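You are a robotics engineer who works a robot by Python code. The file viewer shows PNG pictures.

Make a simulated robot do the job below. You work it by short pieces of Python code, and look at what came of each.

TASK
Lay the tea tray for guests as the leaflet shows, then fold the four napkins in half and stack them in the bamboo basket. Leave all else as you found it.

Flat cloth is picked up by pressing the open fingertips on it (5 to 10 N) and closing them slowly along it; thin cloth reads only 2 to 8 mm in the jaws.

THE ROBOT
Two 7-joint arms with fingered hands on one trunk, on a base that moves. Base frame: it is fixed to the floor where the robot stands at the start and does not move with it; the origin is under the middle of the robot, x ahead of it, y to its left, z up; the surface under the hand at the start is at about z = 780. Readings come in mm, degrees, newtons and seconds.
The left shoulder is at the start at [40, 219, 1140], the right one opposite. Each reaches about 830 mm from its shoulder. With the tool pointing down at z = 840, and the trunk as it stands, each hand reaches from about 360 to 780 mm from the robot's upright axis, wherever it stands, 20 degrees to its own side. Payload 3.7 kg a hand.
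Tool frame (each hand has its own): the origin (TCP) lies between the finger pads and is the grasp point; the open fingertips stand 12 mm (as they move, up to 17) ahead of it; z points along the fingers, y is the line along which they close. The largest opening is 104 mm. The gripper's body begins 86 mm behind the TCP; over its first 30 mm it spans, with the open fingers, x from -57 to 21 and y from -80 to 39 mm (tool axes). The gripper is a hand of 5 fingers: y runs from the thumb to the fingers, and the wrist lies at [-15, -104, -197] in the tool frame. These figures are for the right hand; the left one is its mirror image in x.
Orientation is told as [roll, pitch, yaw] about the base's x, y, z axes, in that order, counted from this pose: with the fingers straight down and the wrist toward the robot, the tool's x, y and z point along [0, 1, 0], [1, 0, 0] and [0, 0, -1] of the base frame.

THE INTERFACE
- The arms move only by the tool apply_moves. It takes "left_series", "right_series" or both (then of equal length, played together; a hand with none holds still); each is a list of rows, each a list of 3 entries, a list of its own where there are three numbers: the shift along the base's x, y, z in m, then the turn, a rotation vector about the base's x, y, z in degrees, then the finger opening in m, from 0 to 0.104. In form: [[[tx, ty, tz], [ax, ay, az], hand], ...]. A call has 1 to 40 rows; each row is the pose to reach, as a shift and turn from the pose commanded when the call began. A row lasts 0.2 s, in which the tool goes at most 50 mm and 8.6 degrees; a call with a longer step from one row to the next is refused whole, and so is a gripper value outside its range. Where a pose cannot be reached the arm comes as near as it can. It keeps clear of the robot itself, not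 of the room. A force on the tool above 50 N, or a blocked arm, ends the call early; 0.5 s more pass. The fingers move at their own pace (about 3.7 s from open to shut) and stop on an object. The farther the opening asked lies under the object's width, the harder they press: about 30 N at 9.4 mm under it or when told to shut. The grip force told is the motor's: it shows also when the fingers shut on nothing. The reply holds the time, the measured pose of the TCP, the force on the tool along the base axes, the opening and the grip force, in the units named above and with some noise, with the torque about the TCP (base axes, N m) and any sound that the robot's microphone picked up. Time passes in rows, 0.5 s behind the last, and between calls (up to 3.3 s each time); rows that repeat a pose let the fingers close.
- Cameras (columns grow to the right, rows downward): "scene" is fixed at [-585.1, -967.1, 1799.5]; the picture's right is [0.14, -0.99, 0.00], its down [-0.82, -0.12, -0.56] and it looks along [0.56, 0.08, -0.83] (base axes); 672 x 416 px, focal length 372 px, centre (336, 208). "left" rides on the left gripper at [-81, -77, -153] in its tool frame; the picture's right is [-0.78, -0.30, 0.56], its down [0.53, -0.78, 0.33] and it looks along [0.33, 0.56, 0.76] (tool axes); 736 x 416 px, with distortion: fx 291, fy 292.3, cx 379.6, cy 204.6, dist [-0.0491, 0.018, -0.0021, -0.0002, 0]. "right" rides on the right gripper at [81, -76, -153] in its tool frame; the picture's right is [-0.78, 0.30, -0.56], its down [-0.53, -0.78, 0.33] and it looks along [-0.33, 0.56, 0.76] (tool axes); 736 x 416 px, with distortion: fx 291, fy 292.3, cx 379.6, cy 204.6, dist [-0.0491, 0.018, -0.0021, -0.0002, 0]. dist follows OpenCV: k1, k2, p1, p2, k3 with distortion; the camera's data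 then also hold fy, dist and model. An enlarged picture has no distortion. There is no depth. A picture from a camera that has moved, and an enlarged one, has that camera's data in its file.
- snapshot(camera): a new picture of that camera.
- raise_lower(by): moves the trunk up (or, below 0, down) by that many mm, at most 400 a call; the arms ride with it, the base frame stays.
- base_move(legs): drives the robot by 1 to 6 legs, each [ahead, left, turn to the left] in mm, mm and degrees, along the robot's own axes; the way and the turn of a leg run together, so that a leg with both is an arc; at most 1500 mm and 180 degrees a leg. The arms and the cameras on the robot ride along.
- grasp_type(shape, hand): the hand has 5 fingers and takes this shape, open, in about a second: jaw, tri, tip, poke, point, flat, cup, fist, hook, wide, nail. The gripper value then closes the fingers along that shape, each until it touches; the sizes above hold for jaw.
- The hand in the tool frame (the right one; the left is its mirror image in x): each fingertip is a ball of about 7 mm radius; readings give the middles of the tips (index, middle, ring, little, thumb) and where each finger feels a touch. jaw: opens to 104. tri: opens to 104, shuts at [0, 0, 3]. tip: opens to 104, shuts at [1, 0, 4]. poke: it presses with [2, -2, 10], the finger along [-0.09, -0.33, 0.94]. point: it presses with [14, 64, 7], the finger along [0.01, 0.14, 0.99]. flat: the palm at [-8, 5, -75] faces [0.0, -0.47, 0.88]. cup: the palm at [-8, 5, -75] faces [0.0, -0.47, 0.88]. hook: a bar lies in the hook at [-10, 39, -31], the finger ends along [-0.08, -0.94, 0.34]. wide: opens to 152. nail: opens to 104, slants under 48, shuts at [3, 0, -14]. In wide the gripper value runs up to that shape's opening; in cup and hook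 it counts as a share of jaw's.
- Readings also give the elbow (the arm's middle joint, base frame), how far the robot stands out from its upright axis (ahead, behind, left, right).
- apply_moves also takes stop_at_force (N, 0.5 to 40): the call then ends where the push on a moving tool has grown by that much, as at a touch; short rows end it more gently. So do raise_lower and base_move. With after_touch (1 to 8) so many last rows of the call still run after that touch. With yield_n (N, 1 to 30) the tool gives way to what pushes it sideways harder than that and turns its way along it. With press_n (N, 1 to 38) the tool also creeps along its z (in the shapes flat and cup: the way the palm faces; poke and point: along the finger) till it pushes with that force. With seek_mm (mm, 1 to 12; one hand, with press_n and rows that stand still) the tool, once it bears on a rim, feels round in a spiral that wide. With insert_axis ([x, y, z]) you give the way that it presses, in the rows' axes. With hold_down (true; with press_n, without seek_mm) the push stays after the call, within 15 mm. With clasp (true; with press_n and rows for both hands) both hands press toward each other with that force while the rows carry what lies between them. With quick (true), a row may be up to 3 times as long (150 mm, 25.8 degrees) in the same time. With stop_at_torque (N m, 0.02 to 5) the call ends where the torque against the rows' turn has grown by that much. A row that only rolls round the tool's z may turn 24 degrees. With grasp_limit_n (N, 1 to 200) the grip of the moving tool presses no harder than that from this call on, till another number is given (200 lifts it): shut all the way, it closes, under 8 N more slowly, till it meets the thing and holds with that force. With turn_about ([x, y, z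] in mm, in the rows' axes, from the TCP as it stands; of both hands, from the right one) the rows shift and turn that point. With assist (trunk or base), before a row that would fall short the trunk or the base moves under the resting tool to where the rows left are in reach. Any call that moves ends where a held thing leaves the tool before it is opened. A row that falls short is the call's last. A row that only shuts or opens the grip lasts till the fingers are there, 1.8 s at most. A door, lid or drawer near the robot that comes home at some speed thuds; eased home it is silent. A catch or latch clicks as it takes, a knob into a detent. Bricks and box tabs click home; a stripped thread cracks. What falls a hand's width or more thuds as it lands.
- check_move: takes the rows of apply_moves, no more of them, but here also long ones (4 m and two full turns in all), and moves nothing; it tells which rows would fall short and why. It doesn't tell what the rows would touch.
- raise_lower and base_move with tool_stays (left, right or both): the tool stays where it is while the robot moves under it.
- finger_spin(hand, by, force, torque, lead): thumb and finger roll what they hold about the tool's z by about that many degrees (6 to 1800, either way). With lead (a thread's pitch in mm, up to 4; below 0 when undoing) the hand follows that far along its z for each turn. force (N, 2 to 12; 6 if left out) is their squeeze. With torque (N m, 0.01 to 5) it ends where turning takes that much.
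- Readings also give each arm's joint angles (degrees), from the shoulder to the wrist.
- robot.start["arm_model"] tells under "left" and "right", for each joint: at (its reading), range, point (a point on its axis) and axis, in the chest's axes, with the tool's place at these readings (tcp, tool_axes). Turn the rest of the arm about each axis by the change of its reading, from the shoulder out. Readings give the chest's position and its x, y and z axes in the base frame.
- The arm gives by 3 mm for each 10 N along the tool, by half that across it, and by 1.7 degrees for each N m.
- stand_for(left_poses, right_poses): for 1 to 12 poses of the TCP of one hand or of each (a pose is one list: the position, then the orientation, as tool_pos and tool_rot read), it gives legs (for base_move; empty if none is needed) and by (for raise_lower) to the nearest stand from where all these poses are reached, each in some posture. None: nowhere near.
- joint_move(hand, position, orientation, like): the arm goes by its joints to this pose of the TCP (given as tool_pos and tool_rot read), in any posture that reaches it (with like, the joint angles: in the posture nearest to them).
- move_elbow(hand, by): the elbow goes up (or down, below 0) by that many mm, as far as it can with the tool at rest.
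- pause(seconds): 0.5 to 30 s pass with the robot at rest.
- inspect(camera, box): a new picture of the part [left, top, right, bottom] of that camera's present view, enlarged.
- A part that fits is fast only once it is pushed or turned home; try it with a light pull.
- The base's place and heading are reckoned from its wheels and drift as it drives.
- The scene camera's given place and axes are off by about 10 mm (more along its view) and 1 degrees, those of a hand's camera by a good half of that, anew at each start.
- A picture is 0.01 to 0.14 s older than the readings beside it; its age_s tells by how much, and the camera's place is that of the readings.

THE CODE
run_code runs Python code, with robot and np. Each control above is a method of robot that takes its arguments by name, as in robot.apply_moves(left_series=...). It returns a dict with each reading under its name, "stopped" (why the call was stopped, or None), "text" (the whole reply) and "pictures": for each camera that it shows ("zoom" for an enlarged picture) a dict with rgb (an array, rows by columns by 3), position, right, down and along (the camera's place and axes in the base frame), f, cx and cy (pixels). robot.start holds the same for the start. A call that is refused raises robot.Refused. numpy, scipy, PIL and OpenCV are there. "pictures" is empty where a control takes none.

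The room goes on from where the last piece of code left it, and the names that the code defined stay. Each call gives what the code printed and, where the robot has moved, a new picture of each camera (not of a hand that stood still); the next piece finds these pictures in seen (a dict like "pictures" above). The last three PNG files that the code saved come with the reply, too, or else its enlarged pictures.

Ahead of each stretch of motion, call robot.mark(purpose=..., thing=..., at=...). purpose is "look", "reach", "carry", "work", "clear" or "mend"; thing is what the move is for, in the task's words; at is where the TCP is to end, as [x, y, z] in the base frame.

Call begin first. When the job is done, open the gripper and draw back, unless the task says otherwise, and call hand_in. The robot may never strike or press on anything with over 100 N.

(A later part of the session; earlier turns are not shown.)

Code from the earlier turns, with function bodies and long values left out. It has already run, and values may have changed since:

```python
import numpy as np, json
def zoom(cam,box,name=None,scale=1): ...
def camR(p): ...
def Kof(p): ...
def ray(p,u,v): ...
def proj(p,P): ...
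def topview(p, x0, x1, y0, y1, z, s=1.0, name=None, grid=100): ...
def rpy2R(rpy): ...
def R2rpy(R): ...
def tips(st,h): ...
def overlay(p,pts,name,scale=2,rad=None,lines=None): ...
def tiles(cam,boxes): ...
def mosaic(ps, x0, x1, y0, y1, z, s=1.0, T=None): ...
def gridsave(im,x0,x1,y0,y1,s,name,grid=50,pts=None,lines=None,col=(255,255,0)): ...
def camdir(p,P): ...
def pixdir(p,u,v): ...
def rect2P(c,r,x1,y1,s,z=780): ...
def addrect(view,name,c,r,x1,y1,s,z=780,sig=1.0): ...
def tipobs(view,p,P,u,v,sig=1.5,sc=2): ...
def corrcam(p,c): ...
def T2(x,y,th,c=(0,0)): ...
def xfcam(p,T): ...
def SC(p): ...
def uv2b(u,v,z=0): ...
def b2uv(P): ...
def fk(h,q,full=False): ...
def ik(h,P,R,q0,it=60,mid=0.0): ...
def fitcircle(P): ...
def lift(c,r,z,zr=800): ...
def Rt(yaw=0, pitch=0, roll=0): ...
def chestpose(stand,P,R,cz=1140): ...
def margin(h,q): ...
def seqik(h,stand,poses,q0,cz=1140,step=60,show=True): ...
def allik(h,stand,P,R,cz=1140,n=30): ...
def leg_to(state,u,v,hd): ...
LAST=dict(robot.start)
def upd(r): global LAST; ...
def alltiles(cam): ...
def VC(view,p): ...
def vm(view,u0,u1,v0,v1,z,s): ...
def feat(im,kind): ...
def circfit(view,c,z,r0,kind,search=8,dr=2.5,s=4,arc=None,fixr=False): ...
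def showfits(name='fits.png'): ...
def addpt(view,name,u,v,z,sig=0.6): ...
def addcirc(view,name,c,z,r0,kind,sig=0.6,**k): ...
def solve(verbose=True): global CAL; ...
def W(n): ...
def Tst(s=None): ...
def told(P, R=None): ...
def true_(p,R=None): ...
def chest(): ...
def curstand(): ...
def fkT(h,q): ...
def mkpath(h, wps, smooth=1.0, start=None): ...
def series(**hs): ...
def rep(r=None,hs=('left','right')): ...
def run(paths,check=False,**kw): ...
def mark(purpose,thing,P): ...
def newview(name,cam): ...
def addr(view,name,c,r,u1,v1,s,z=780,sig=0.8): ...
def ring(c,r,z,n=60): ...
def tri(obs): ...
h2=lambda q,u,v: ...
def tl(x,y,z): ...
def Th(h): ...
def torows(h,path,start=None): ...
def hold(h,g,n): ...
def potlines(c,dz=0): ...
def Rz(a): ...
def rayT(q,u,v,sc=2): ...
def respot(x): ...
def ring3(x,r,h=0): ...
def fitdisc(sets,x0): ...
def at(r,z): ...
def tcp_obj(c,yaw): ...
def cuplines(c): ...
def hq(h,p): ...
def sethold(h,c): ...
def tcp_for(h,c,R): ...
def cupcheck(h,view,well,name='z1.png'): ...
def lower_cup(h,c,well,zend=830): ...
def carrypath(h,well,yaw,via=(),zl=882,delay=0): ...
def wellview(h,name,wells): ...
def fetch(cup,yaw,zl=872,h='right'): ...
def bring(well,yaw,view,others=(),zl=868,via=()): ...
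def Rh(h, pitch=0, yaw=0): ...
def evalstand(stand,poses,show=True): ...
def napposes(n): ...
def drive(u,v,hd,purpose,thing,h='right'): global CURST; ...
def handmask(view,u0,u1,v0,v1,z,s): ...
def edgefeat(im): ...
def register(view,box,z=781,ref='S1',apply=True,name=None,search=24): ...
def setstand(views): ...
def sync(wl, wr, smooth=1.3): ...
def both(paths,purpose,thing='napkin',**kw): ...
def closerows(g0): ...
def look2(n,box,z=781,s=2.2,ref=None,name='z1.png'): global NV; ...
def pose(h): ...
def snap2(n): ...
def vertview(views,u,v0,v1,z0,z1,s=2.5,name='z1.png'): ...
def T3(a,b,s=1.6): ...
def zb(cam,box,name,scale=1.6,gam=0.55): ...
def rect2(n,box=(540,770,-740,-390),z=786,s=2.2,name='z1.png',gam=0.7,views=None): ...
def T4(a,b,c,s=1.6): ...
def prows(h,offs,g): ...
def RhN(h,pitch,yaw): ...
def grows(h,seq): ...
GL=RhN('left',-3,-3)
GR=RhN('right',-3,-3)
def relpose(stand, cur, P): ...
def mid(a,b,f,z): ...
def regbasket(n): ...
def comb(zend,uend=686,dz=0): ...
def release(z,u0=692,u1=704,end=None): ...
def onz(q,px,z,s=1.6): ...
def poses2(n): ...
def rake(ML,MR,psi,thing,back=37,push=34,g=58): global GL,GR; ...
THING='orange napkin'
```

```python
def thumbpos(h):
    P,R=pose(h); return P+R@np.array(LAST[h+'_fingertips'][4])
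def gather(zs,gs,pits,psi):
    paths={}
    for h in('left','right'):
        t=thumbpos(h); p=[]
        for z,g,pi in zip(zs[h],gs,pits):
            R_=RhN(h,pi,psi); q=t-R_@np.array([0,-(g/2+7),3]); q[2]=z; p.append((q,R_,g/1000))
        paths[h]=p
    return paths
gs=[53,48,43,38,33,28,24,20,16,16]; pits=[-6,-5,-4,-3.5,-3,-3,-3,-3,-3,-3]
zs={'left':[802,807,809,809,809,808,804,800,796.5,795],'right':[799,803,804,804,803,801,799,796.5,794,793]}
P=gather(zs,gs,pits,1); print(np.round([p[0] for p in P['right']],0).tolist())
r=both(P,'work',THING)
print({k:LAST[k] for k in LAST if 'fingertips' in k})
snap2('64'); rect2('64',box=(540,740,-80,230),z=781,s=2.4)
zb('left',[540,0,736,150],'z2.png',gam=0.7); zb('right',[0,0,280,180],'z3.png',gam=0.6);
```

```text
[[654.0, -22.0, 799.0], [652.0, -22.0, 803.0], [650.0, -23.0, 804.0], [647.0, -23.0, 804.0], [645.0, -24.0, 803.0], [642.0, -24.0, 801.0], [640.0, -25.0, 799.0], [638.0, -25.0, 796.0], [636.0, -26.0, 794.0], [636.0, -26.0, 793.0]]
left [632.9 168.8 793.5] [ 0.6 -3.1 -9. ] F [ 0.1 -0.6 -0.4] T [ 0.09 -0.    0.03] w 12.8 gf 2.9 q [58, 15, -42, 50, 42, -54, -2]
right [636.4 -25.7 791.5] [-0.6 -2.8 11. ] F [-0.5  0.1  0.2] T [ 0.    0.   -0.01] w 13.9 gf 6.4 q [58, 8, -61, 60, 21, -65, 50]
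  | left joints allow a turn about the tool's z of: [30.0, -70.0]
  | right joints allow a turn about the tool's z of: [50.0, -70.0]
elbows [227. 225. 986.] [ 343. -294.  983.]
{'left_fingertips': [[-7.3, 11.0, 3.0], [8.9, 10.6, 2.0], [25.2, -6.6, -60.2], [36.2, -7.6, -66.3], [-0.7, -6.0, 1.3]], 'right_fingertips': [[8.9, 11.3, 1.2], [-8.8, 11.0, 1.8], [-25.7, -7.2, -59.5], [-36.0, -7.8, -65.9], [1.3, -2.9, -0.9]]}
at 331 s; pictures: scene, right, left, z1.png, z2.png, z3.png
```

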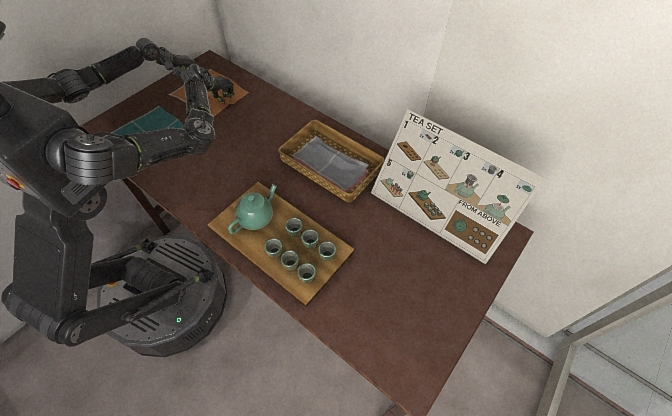

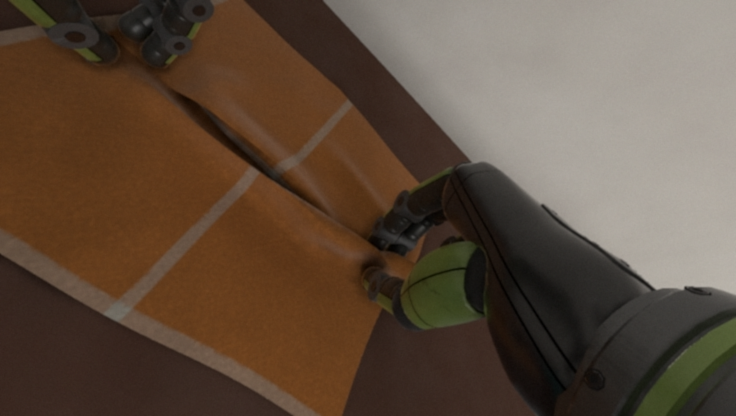

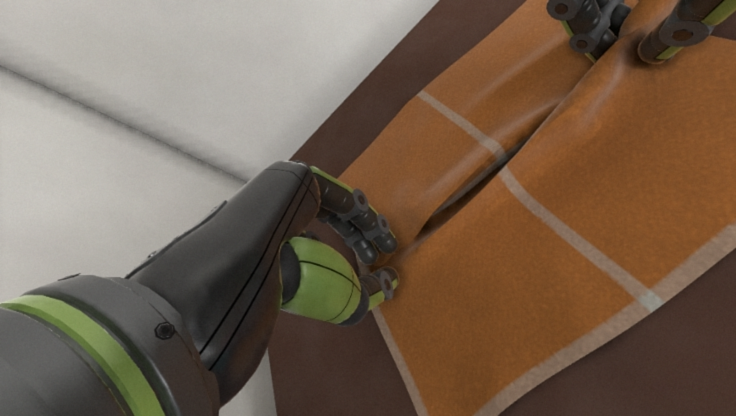

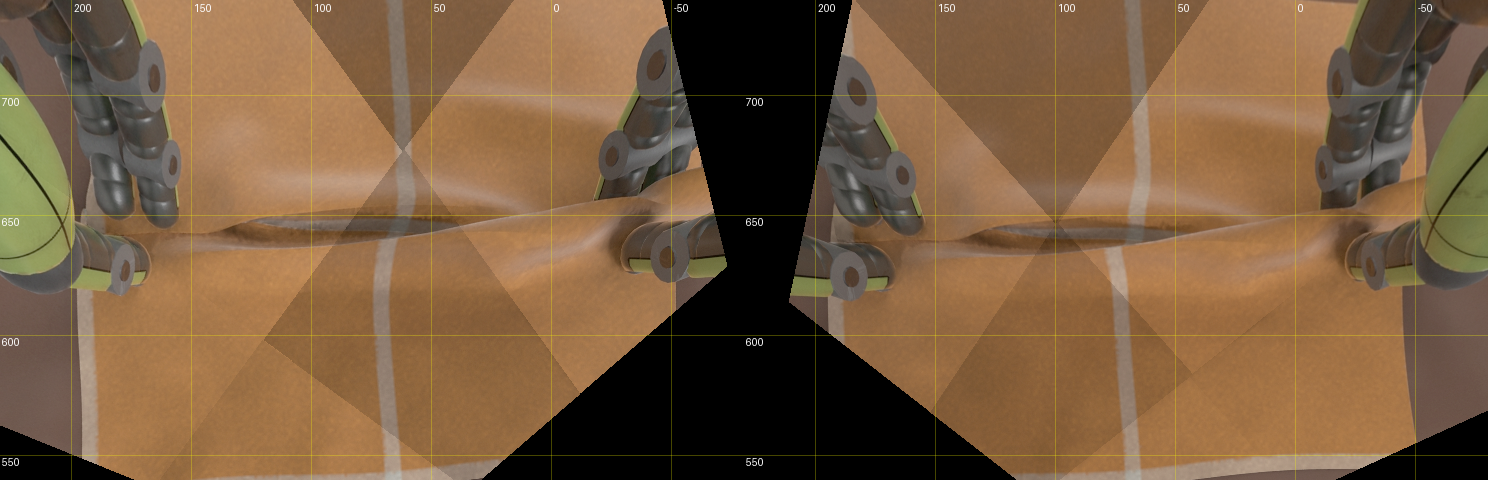

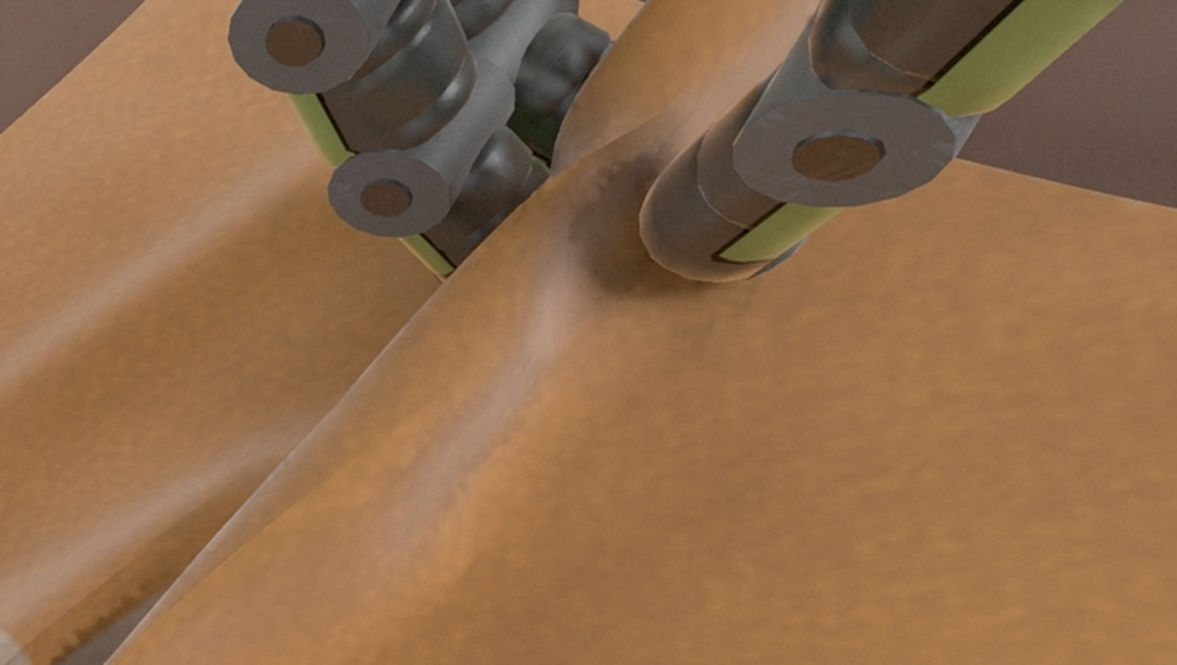

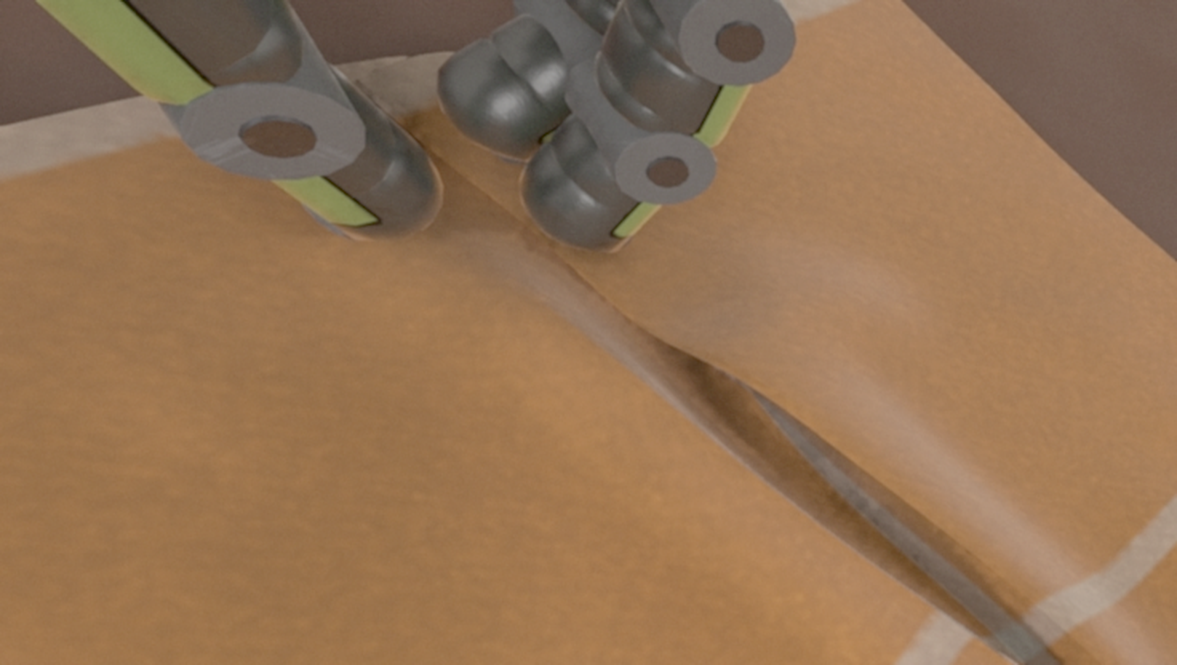

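```python
tL=np.array([621.,172,0]); r0,R0=pose('right')
pl_=[]
for z,g,pi in zip([797,799,799,799,799,799,798],[20,26,32,38,44,50,50],[-4,-5,-6,-6,-6,-6,-6]):
    R_=RhN('left',pi,1); q=tL-R_@np.array([0,-(g/2+7),3]); q[2]=z; pl_.append((q,R_,g/1000))
pr_=[(np.r_[r0[:2],793.5],R0,0.0)]*len(pl_)
r=both({'left':pl_,'right':pr_},'mend',THING,grasp_limit_n=30)
mark('mend',THING,pose('left')[0]+[-38,0,0])
fr=[0,0,.12,.32,.55,.78,.93,1]
r=upd(robot.apply_moves(left_series=prows('left',[(-38*f,0,0) for f in fr],50),press_n=3.5)); rep(r)
print({k:LAST[k] for k in LAST if 'fingertips' in k})
snap2('65'); rect2('65',box=(540,740,-80,230),z=781,s=2.4)
zb('left',[540,0,736,150],'z2.png',gam=0.7); zb('right',[0,0,280,180],'z3.png',gam=0.6);
```

```text
left [652.4 166.3 798.6] [ 0.9 -6.1 -8.9] F [ 0.2 -0.1 -0.8] T [ 0.01 -0.04 -0.01] w 49.9 gf 0.0 q [59, 12, -42, 45, 42, -50, -4]
right [636.6 -25.7 793.3] [-0.5 -2.8 11. ] F [-0.3  0.3  0.5] T [-0.01  0.   -0.01] w 0.0 gf 30.8 q [59, 8, -60, 60, 22, -66, 50]
  | left joints allow a turn about the tool's z of: [20.0, -70.0]
  | right joints allow a turn about the tool's z of: [50.0, -70.0]
elbows [236. 215. 993.] [ 342. -293.  984.]
left [617.  165.5 796.7] [ 1.  -6.4 -9. ] F [ 3.9 -0.4  5.1] T [-0.01  0.14 -0.03] w 50.1 gf 0.0 q [52, 18, -41, 61, 39, -54, 3]
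right [636.5 -25.8 793.4] [-0.5 -2.8 11. ] F [-0.6  0.6  0.6] T [-0.01 -0.   -0.02] w 0.0 gf 30.1 q [59, 8, -60, 60, 22, -65, 50]
  | left_touch: [-, -, -, -, [-3.7, -36.5, 11.0]]
  | left joints allow a turn about the tool's z of: [40.0, -90.0]
{'left_fingertips': [[-8.6, 32.1, 3.8], [8.8, 32.8, 4.6], [24.4, -7.1, -54.9], [37.6, -7.6, -62.2], [-0.1, -32.5, 3.2]], 'right_fingertips': [[9.1, 1.6, 3.5], [-8.2, 6.5, 4.9], [-24.8, -5.1, -65.7], [-37.1, -5.3, -70.8], [-2.3, -7.3, 4.6]]}
at 336 s; pictures: scene, right, left, z1.png, z2.png, z3.png
```

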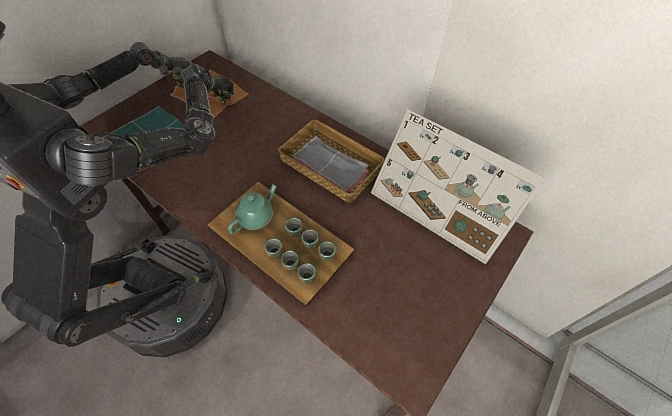

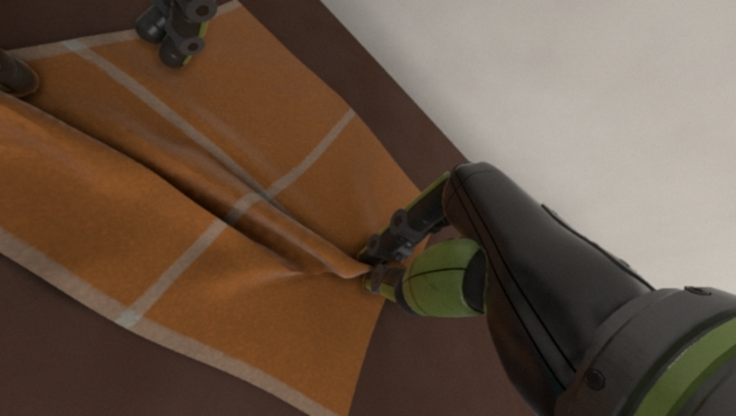

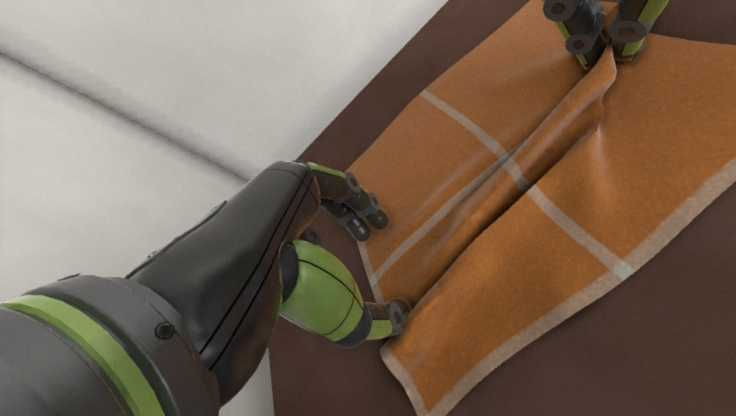

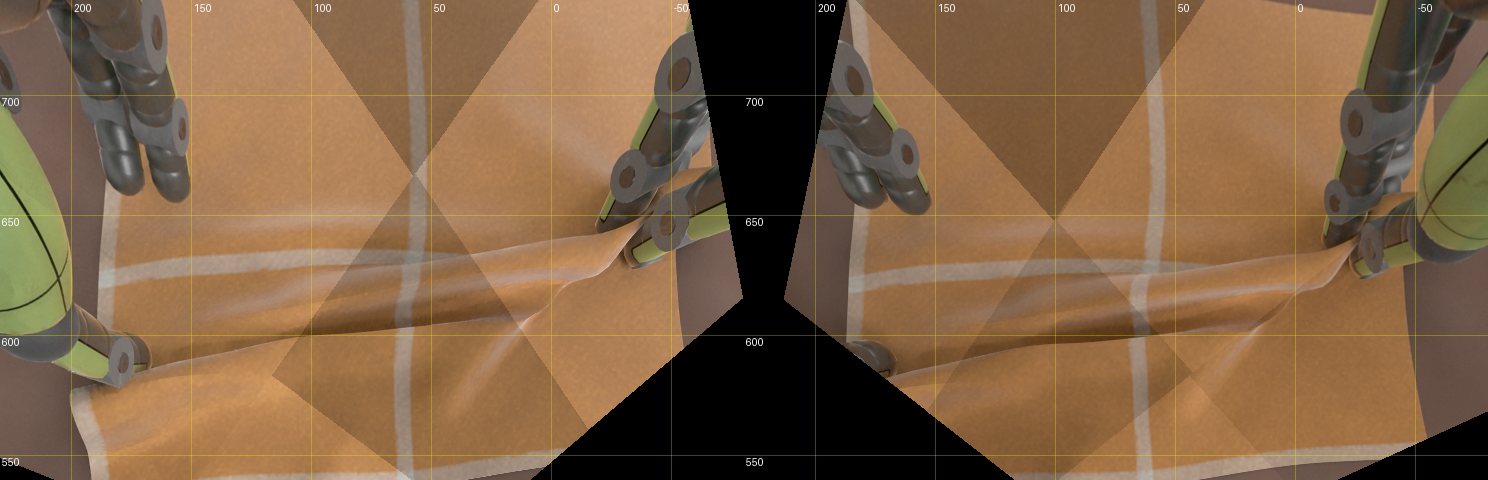

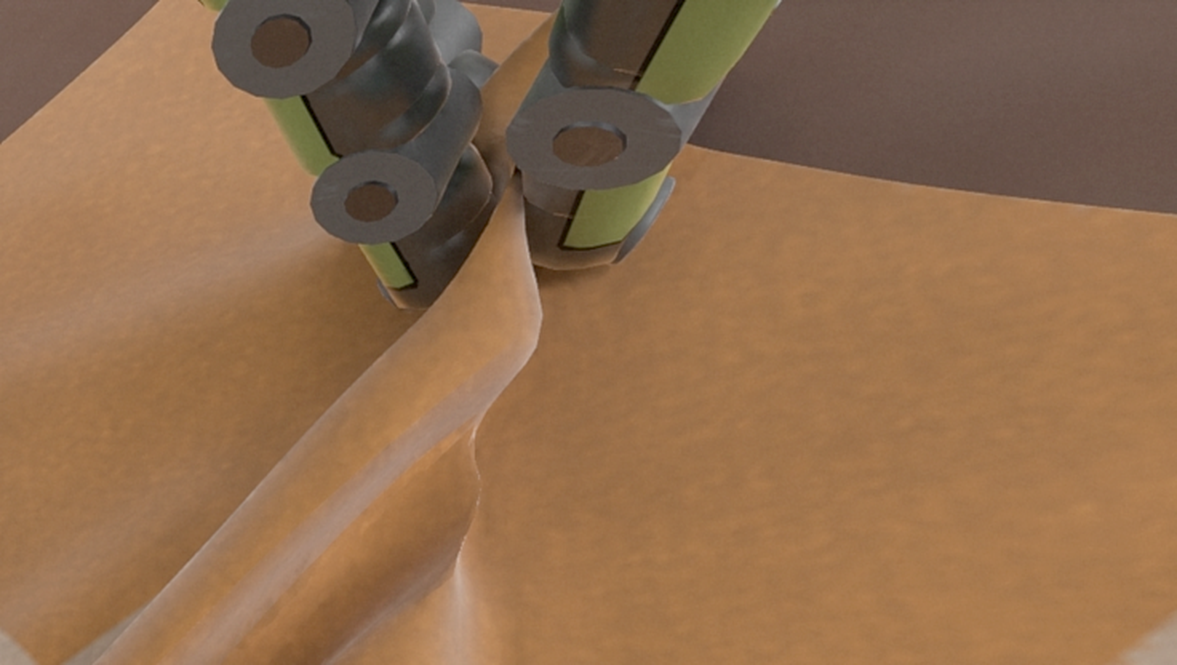

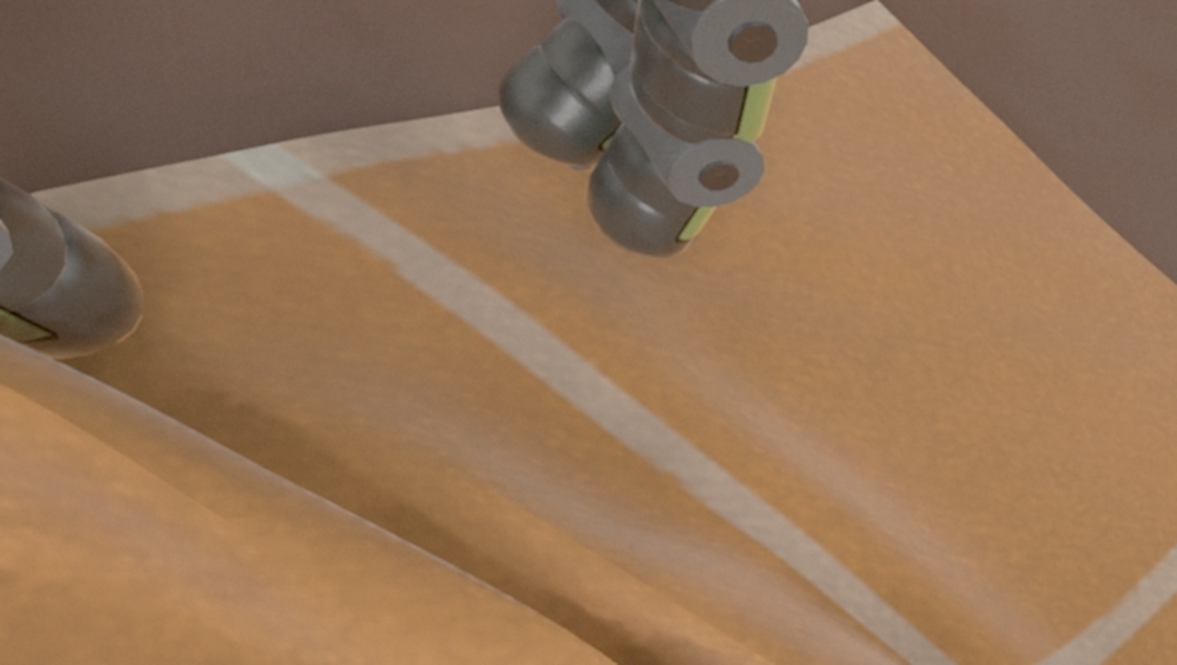

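```python
def rakeclose(hs,g0,gs,psi,pits):
    paths={}
    for h in hs:
        P0,R0=pose(h); t=P0+R0@np.array([0,-(g0/2+7),3]); f=P0+R0@np.array([0,g0/2+7,3]); p=[]
        for g,pi in zip(gs,pits):
            R_=RhN(h,pi,psi); q=f-R_@np.array([0,g/2+7,3]); q[2]=t[2]-(R_@np.array([0,-(g/2+7),3]))[2]; p.append((q,R_,g/1000))
        paths[h]=p
    return paths
P=rakeclose(['left'],50,[50,44,38,32,26,20,15],1,[-3,-2.5,-2.5,-2.5,-2.5,-2.5,-2.5]); print(np.round([p[0] for p in P['left']],1).tolist())
mark('work',THING,P['left'][-1][0])
r=run(P,press_n=3.5)
print({k:LAST[k] for k in LAST if 'fingertips' in k})
snap2('66'); rect2('66',box=(540,740,-80,230),z=781,s=2.4)
zb('left',[320,190,520,330],'z2.png',gam=0.7); zb('right',[0,0,280,180],'z3.png',gam=0.6);
```

```text
[[617.0, 165.5, 794.8], [620.0, 165.0, 794.4], [622.9, 164.6, 794.3], [625.9, 164.1, 794.1], [628.8, 163.6, 794.0], [631.8, 163.1, 793.9], [634.3, 162.8, 793.8]]
left [633.1 163.7 792. ] [ 0.5 -2.3 -9.3] F [-0.6 -0.3  5.9] T [ 0.04 -0.    0.01] w 10.3 gf 2.1 q [58, 13, -42, 48, 42, -54, -2]
  | left joints allow a turn about the tool's z of: [20.0, -70.0]
{'left_fingertips': [[-7.8, 7.5, 1.3], [8.5, 10.1, 2.3], [25.2, -6.4, -63.3], [37.6, -5.9, -68.9], [0.1, -6.0, 0.3]], 'right_fingertips': [[9.1, 1.6, 3.5], [-8.2, 6.5, 4.9], [-24.8, -5.1, -65.7], [-37.1, -5.3, -70.8], [-2.3, -7.3, 4.6]]}
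at 338 s; pictures: scene, left, z1.png, z2.png, z3.png
```

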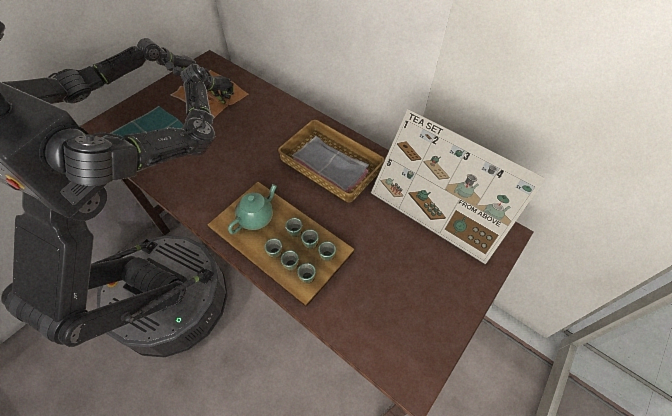

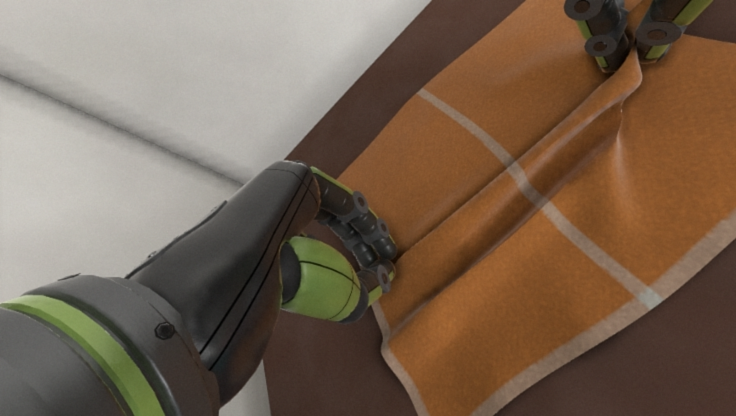

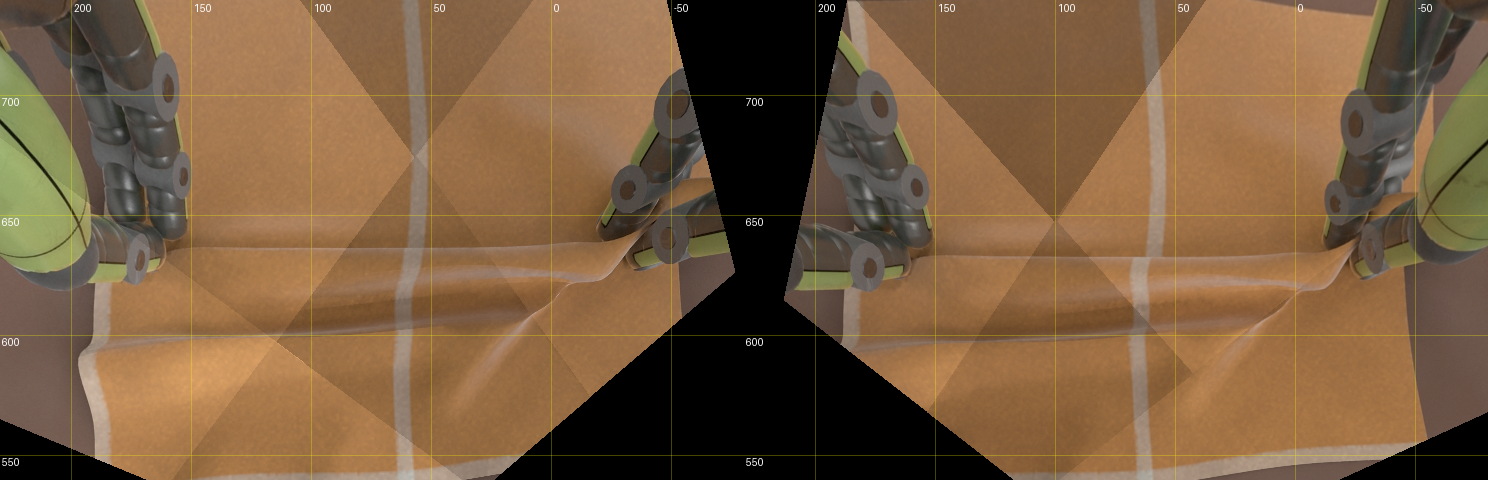

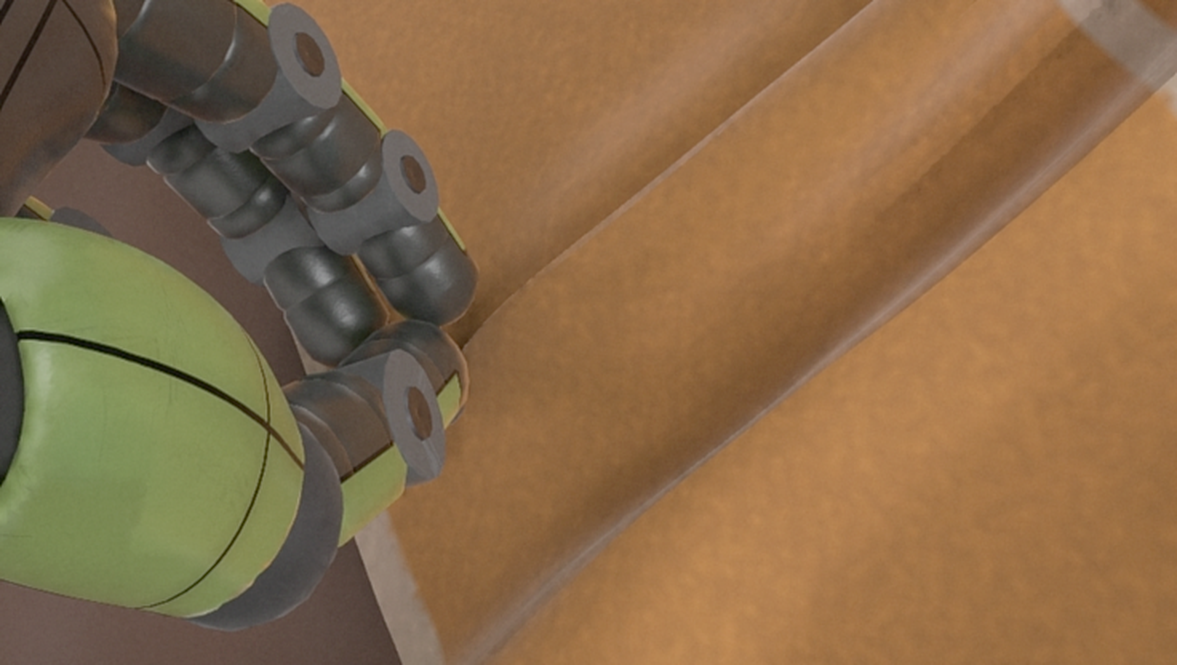

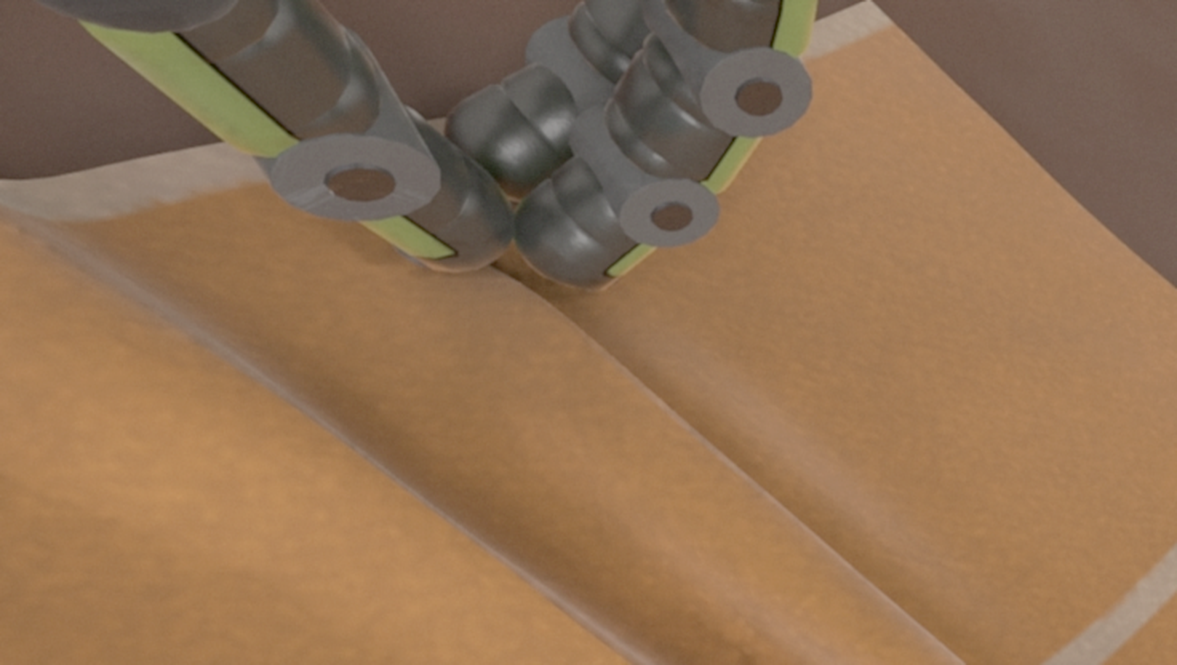

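```python
L3=RhN('left',-2,1)
P={'left':mkpath('left',[((633,163.7,803),L3,15,6),((633,163,804),L3,30,6,3)],smooth=0.3)}
mark('mend',THING,P['left'][-1][0]); r=run(P)
snap2('67'); rect2('67',box=(540,740,-80,230),z=781,s=2.4)
zb('left',[320,190,520,330],'z2.png',gam=0.7); zb('right',[0,0,280,180],'z3.png',gam=0.6);
```

```text
left [632.4 163.2 800.1] [ 0.2 -1.8 -8.9] F [ 0.6 -0.3 -0.6] T [ 0.04  0.03 -0.01] w 30.1 gf 0.1 q [58, 14, -42, 50, 42, -56, -1]
  | left joints allow a turn about the tool's z of: [30.0, -70.0]
at 339 s; pictures: scene, left, z1.png, z2.png, z3.png
```

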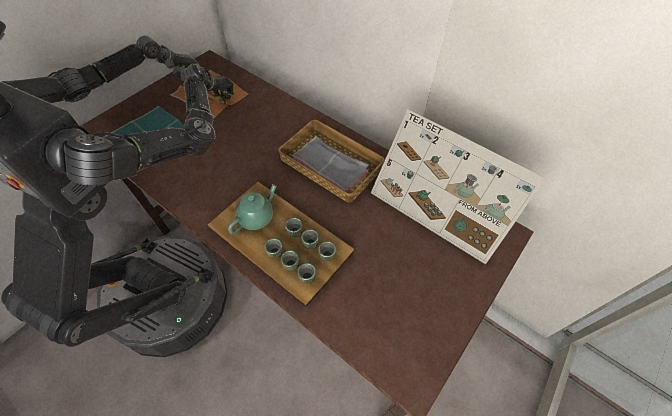

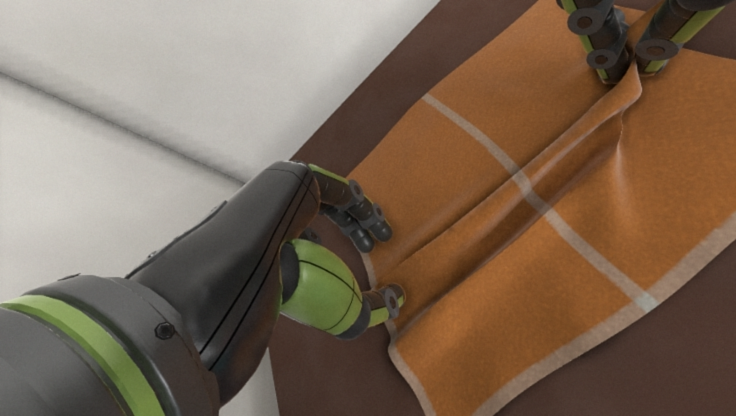

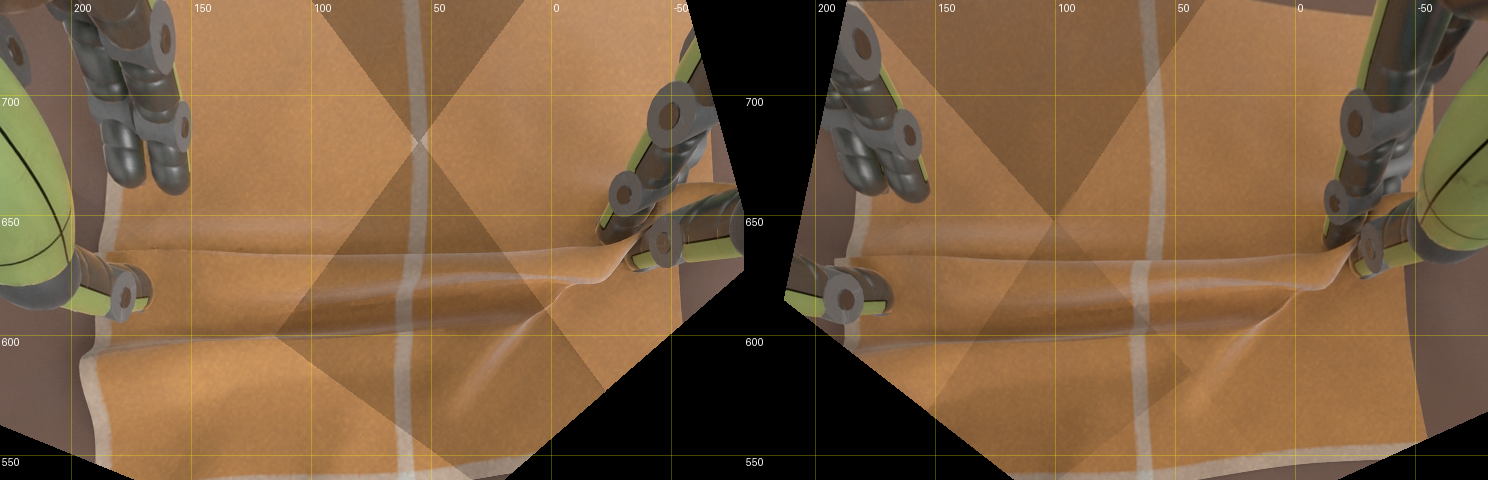

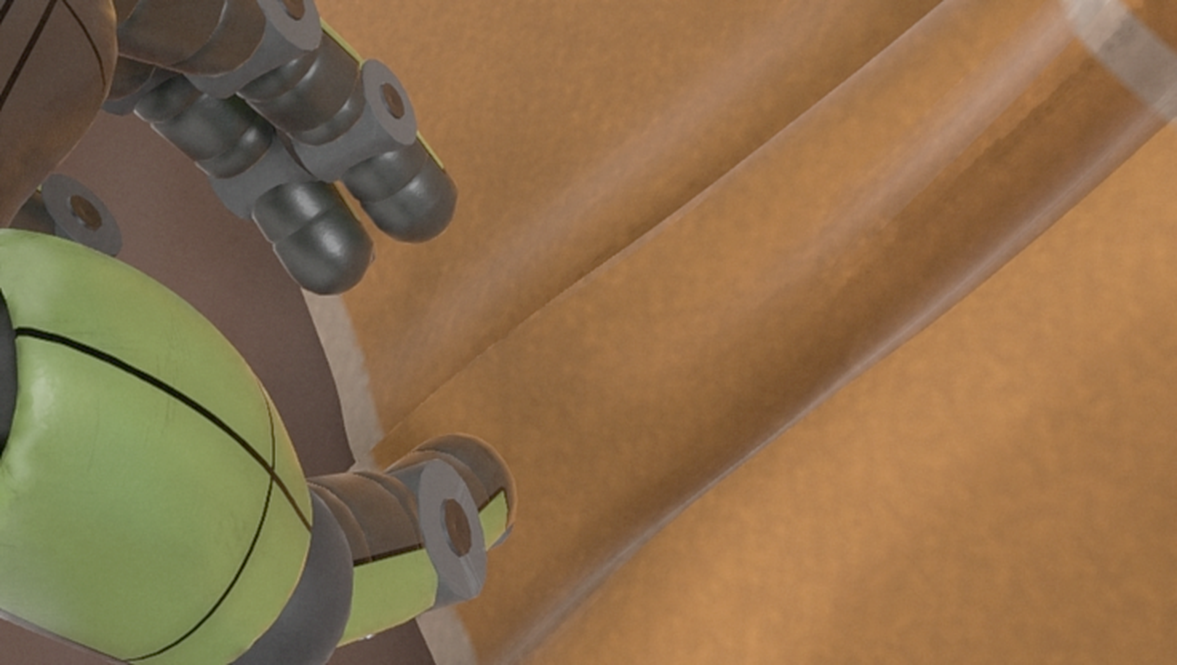

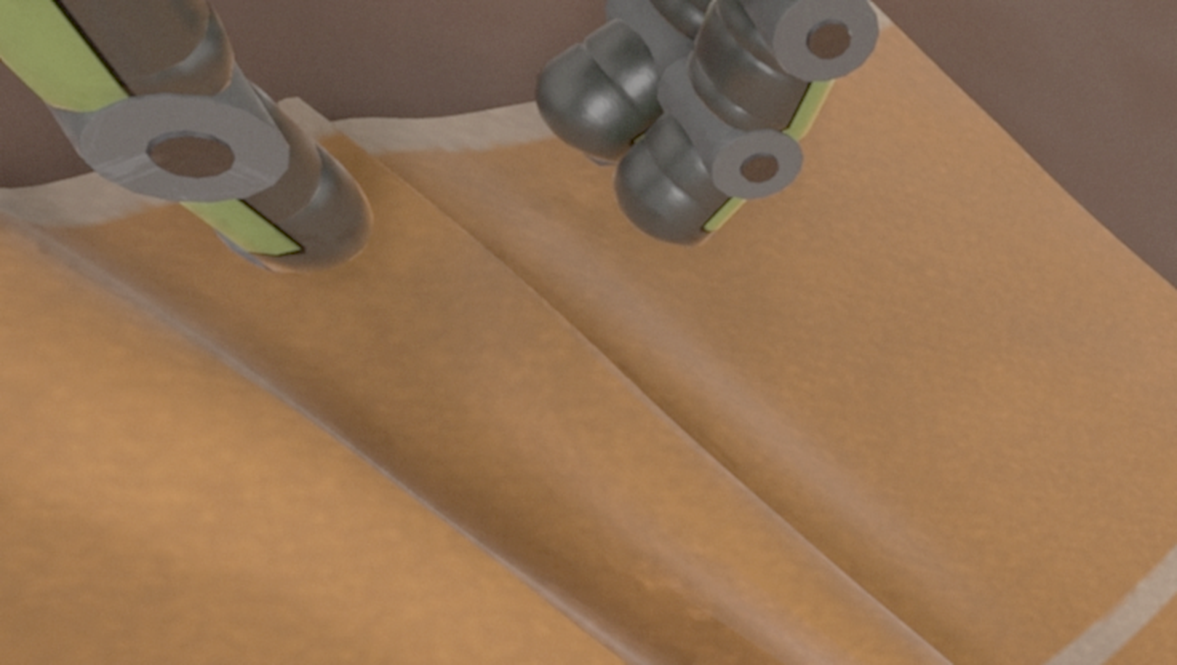

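```python
L6=RhN('left',-6,1)
def tcp_for(h,thumb,R_,g,z): q=np.r_[thumb,0]-R_@np.array([0,-(g/2+7),3]); q[2]=z; return q
A=tcp_for('left',(556,166),L6,58,799)
P={'left':mkpath('left',[((628,162,815),L6,58,12),(A+[0,0,16],L6,58,16),(A,L6,58,10)],smooth=0.6)}
mark('mend',THING,A); r=run(P)
fr=[0,0,.1,.27,.47,.67,.85,.96,1]
mark('mend',THING,A+[-46,4,0]); r=upd(robot.apply_moves(left_series=prows('left',[(-46*f,4*f,0) for f in fr],58),press_n=3.5)); rep(r,['left'])
B=tcp_for('left',(562,164),L6,58,799); c=pose('left')[0]
P={'left':mkpath('left',[(c+[4,0,16],L6,58,14),(B+[0,0,12],L6,58,24),(B,L6,58,10)],smooth=0.6)}
mark('mend',THING,B); r=run(P); print(true_(LAST['left_elbow']).round(0))
snap2('68'); rect2('68',box=(470,740,-80,230),z=781,s=2.2)
```

```text
left [591.1 160.3 798.3] [ 1.1 -5.9 -8.9] F [ 0.5 -0.2 -0.8] T [ 0.02 -0.01  0.  ] w 56.1 gf 0.1 q [49, 22, -41, 71, 37, -58, 8]
  | left joints allow a turn about the tool's z of: [60.0, -100.0]
left [548.  163.7 796.1] [ 1.2 -6.1 -8.9] F [ 5.  -0.9  5.4] T [ 0.02  0.18 -0.03] w 59.4 gf 0.1 q [42, 27, -40, 84, 36, -61, 12]
  | left_touch: [-, -, -, -, [-4.4, -40.3, 11.3]]
  | left joints allow a turn about the tool's z of: [80.0, -130.0]
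left [594.7 158.7 796.3] [ 1.1 -5.8 -9.4] F [ 0.1 -0.3  3.1] T [ 0.04  0.17 -0.01] w 57.4 gf 0.0 q [49, 21, -41, 69, 37, -58, 6]
  | left_touch: [-, -, -, -, [-3.8, -40.0, 11.9]]
  | left joints allow a turn about the tool's z of: [50.0, -100.0]
[189. 251. 954.]
at 345 s; pictures: scene, left, z1.png
```

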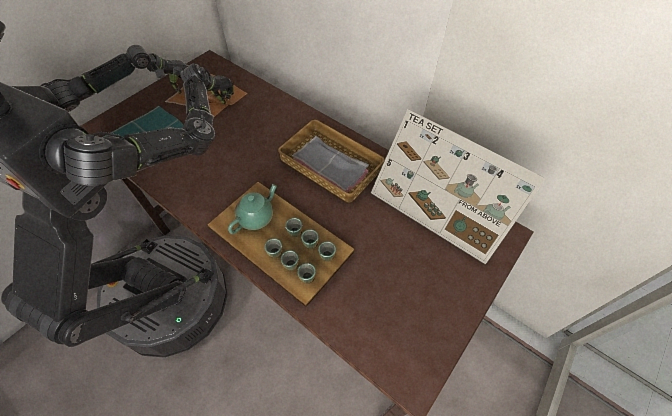

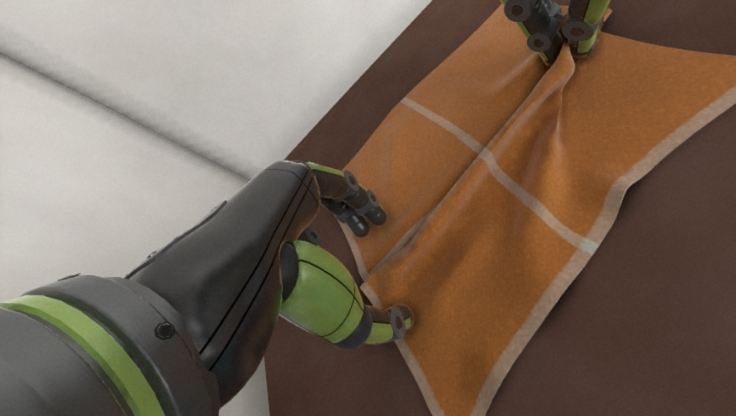

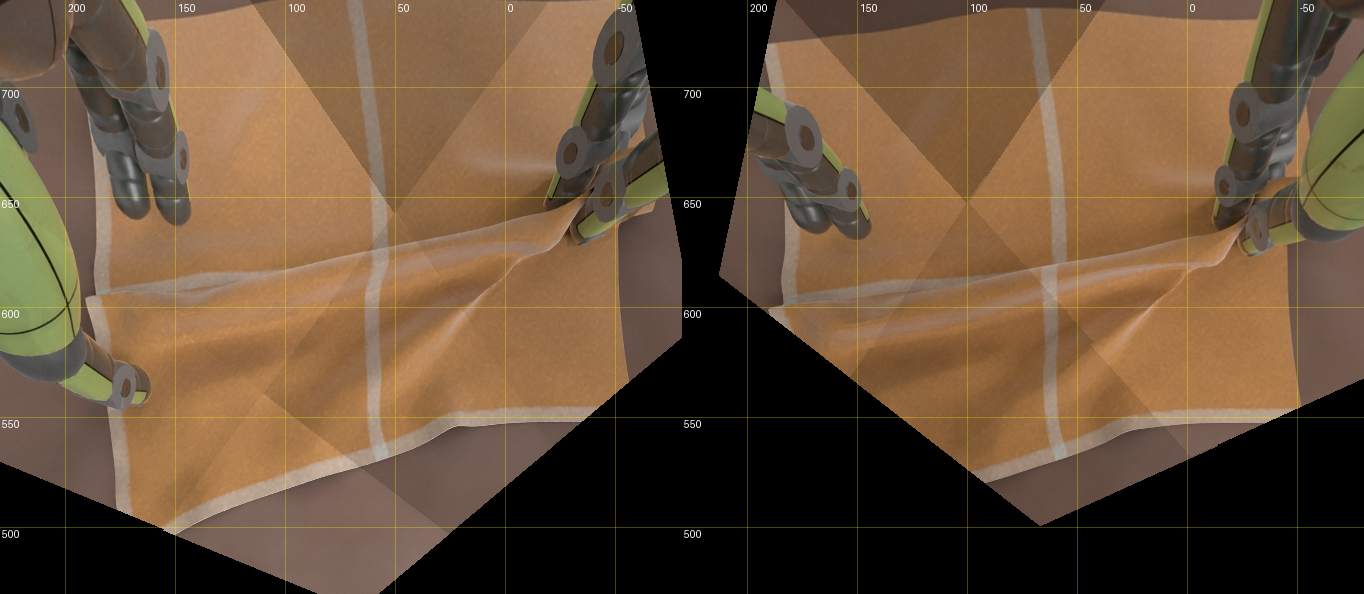

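```python
fr=[0,.12,.35,.6,.82,.95,1]
mark('mend',THING,pose('left')[0]+[28,0,0]); r=upd(robot.apply_moves(left_series=prows('left',[(28*f,0,0) for f in fr],58),press_n=3.5)); rep(r,['left'])
snap2('69'); rect2('69',box=(500,740,-80,230),z=781,s=2.4)
zb('left',[320,190,520,330],'z2.png',gam=0.7); zb('right',[0,0,280,180],'z3.png',gam=0.6);
```

```text
left [621.5 159.2 796.5] [ 1.  -5.5 -9.4] F [-1.9 -0.4  2.8] T [0.04 0.14 0.02] w 57.3 gf 0.0 q [54, 16, -41, 59, 39, -55, 2]
  | left_touch: [-, -, -, -, [-3.7, -41.3, 11.7]]
  | left joints allow a turn about the tool's z of: [40.0, -80.0]
at 347 s; pictures: scene, left, z1.png, z2.png, z3.png
```

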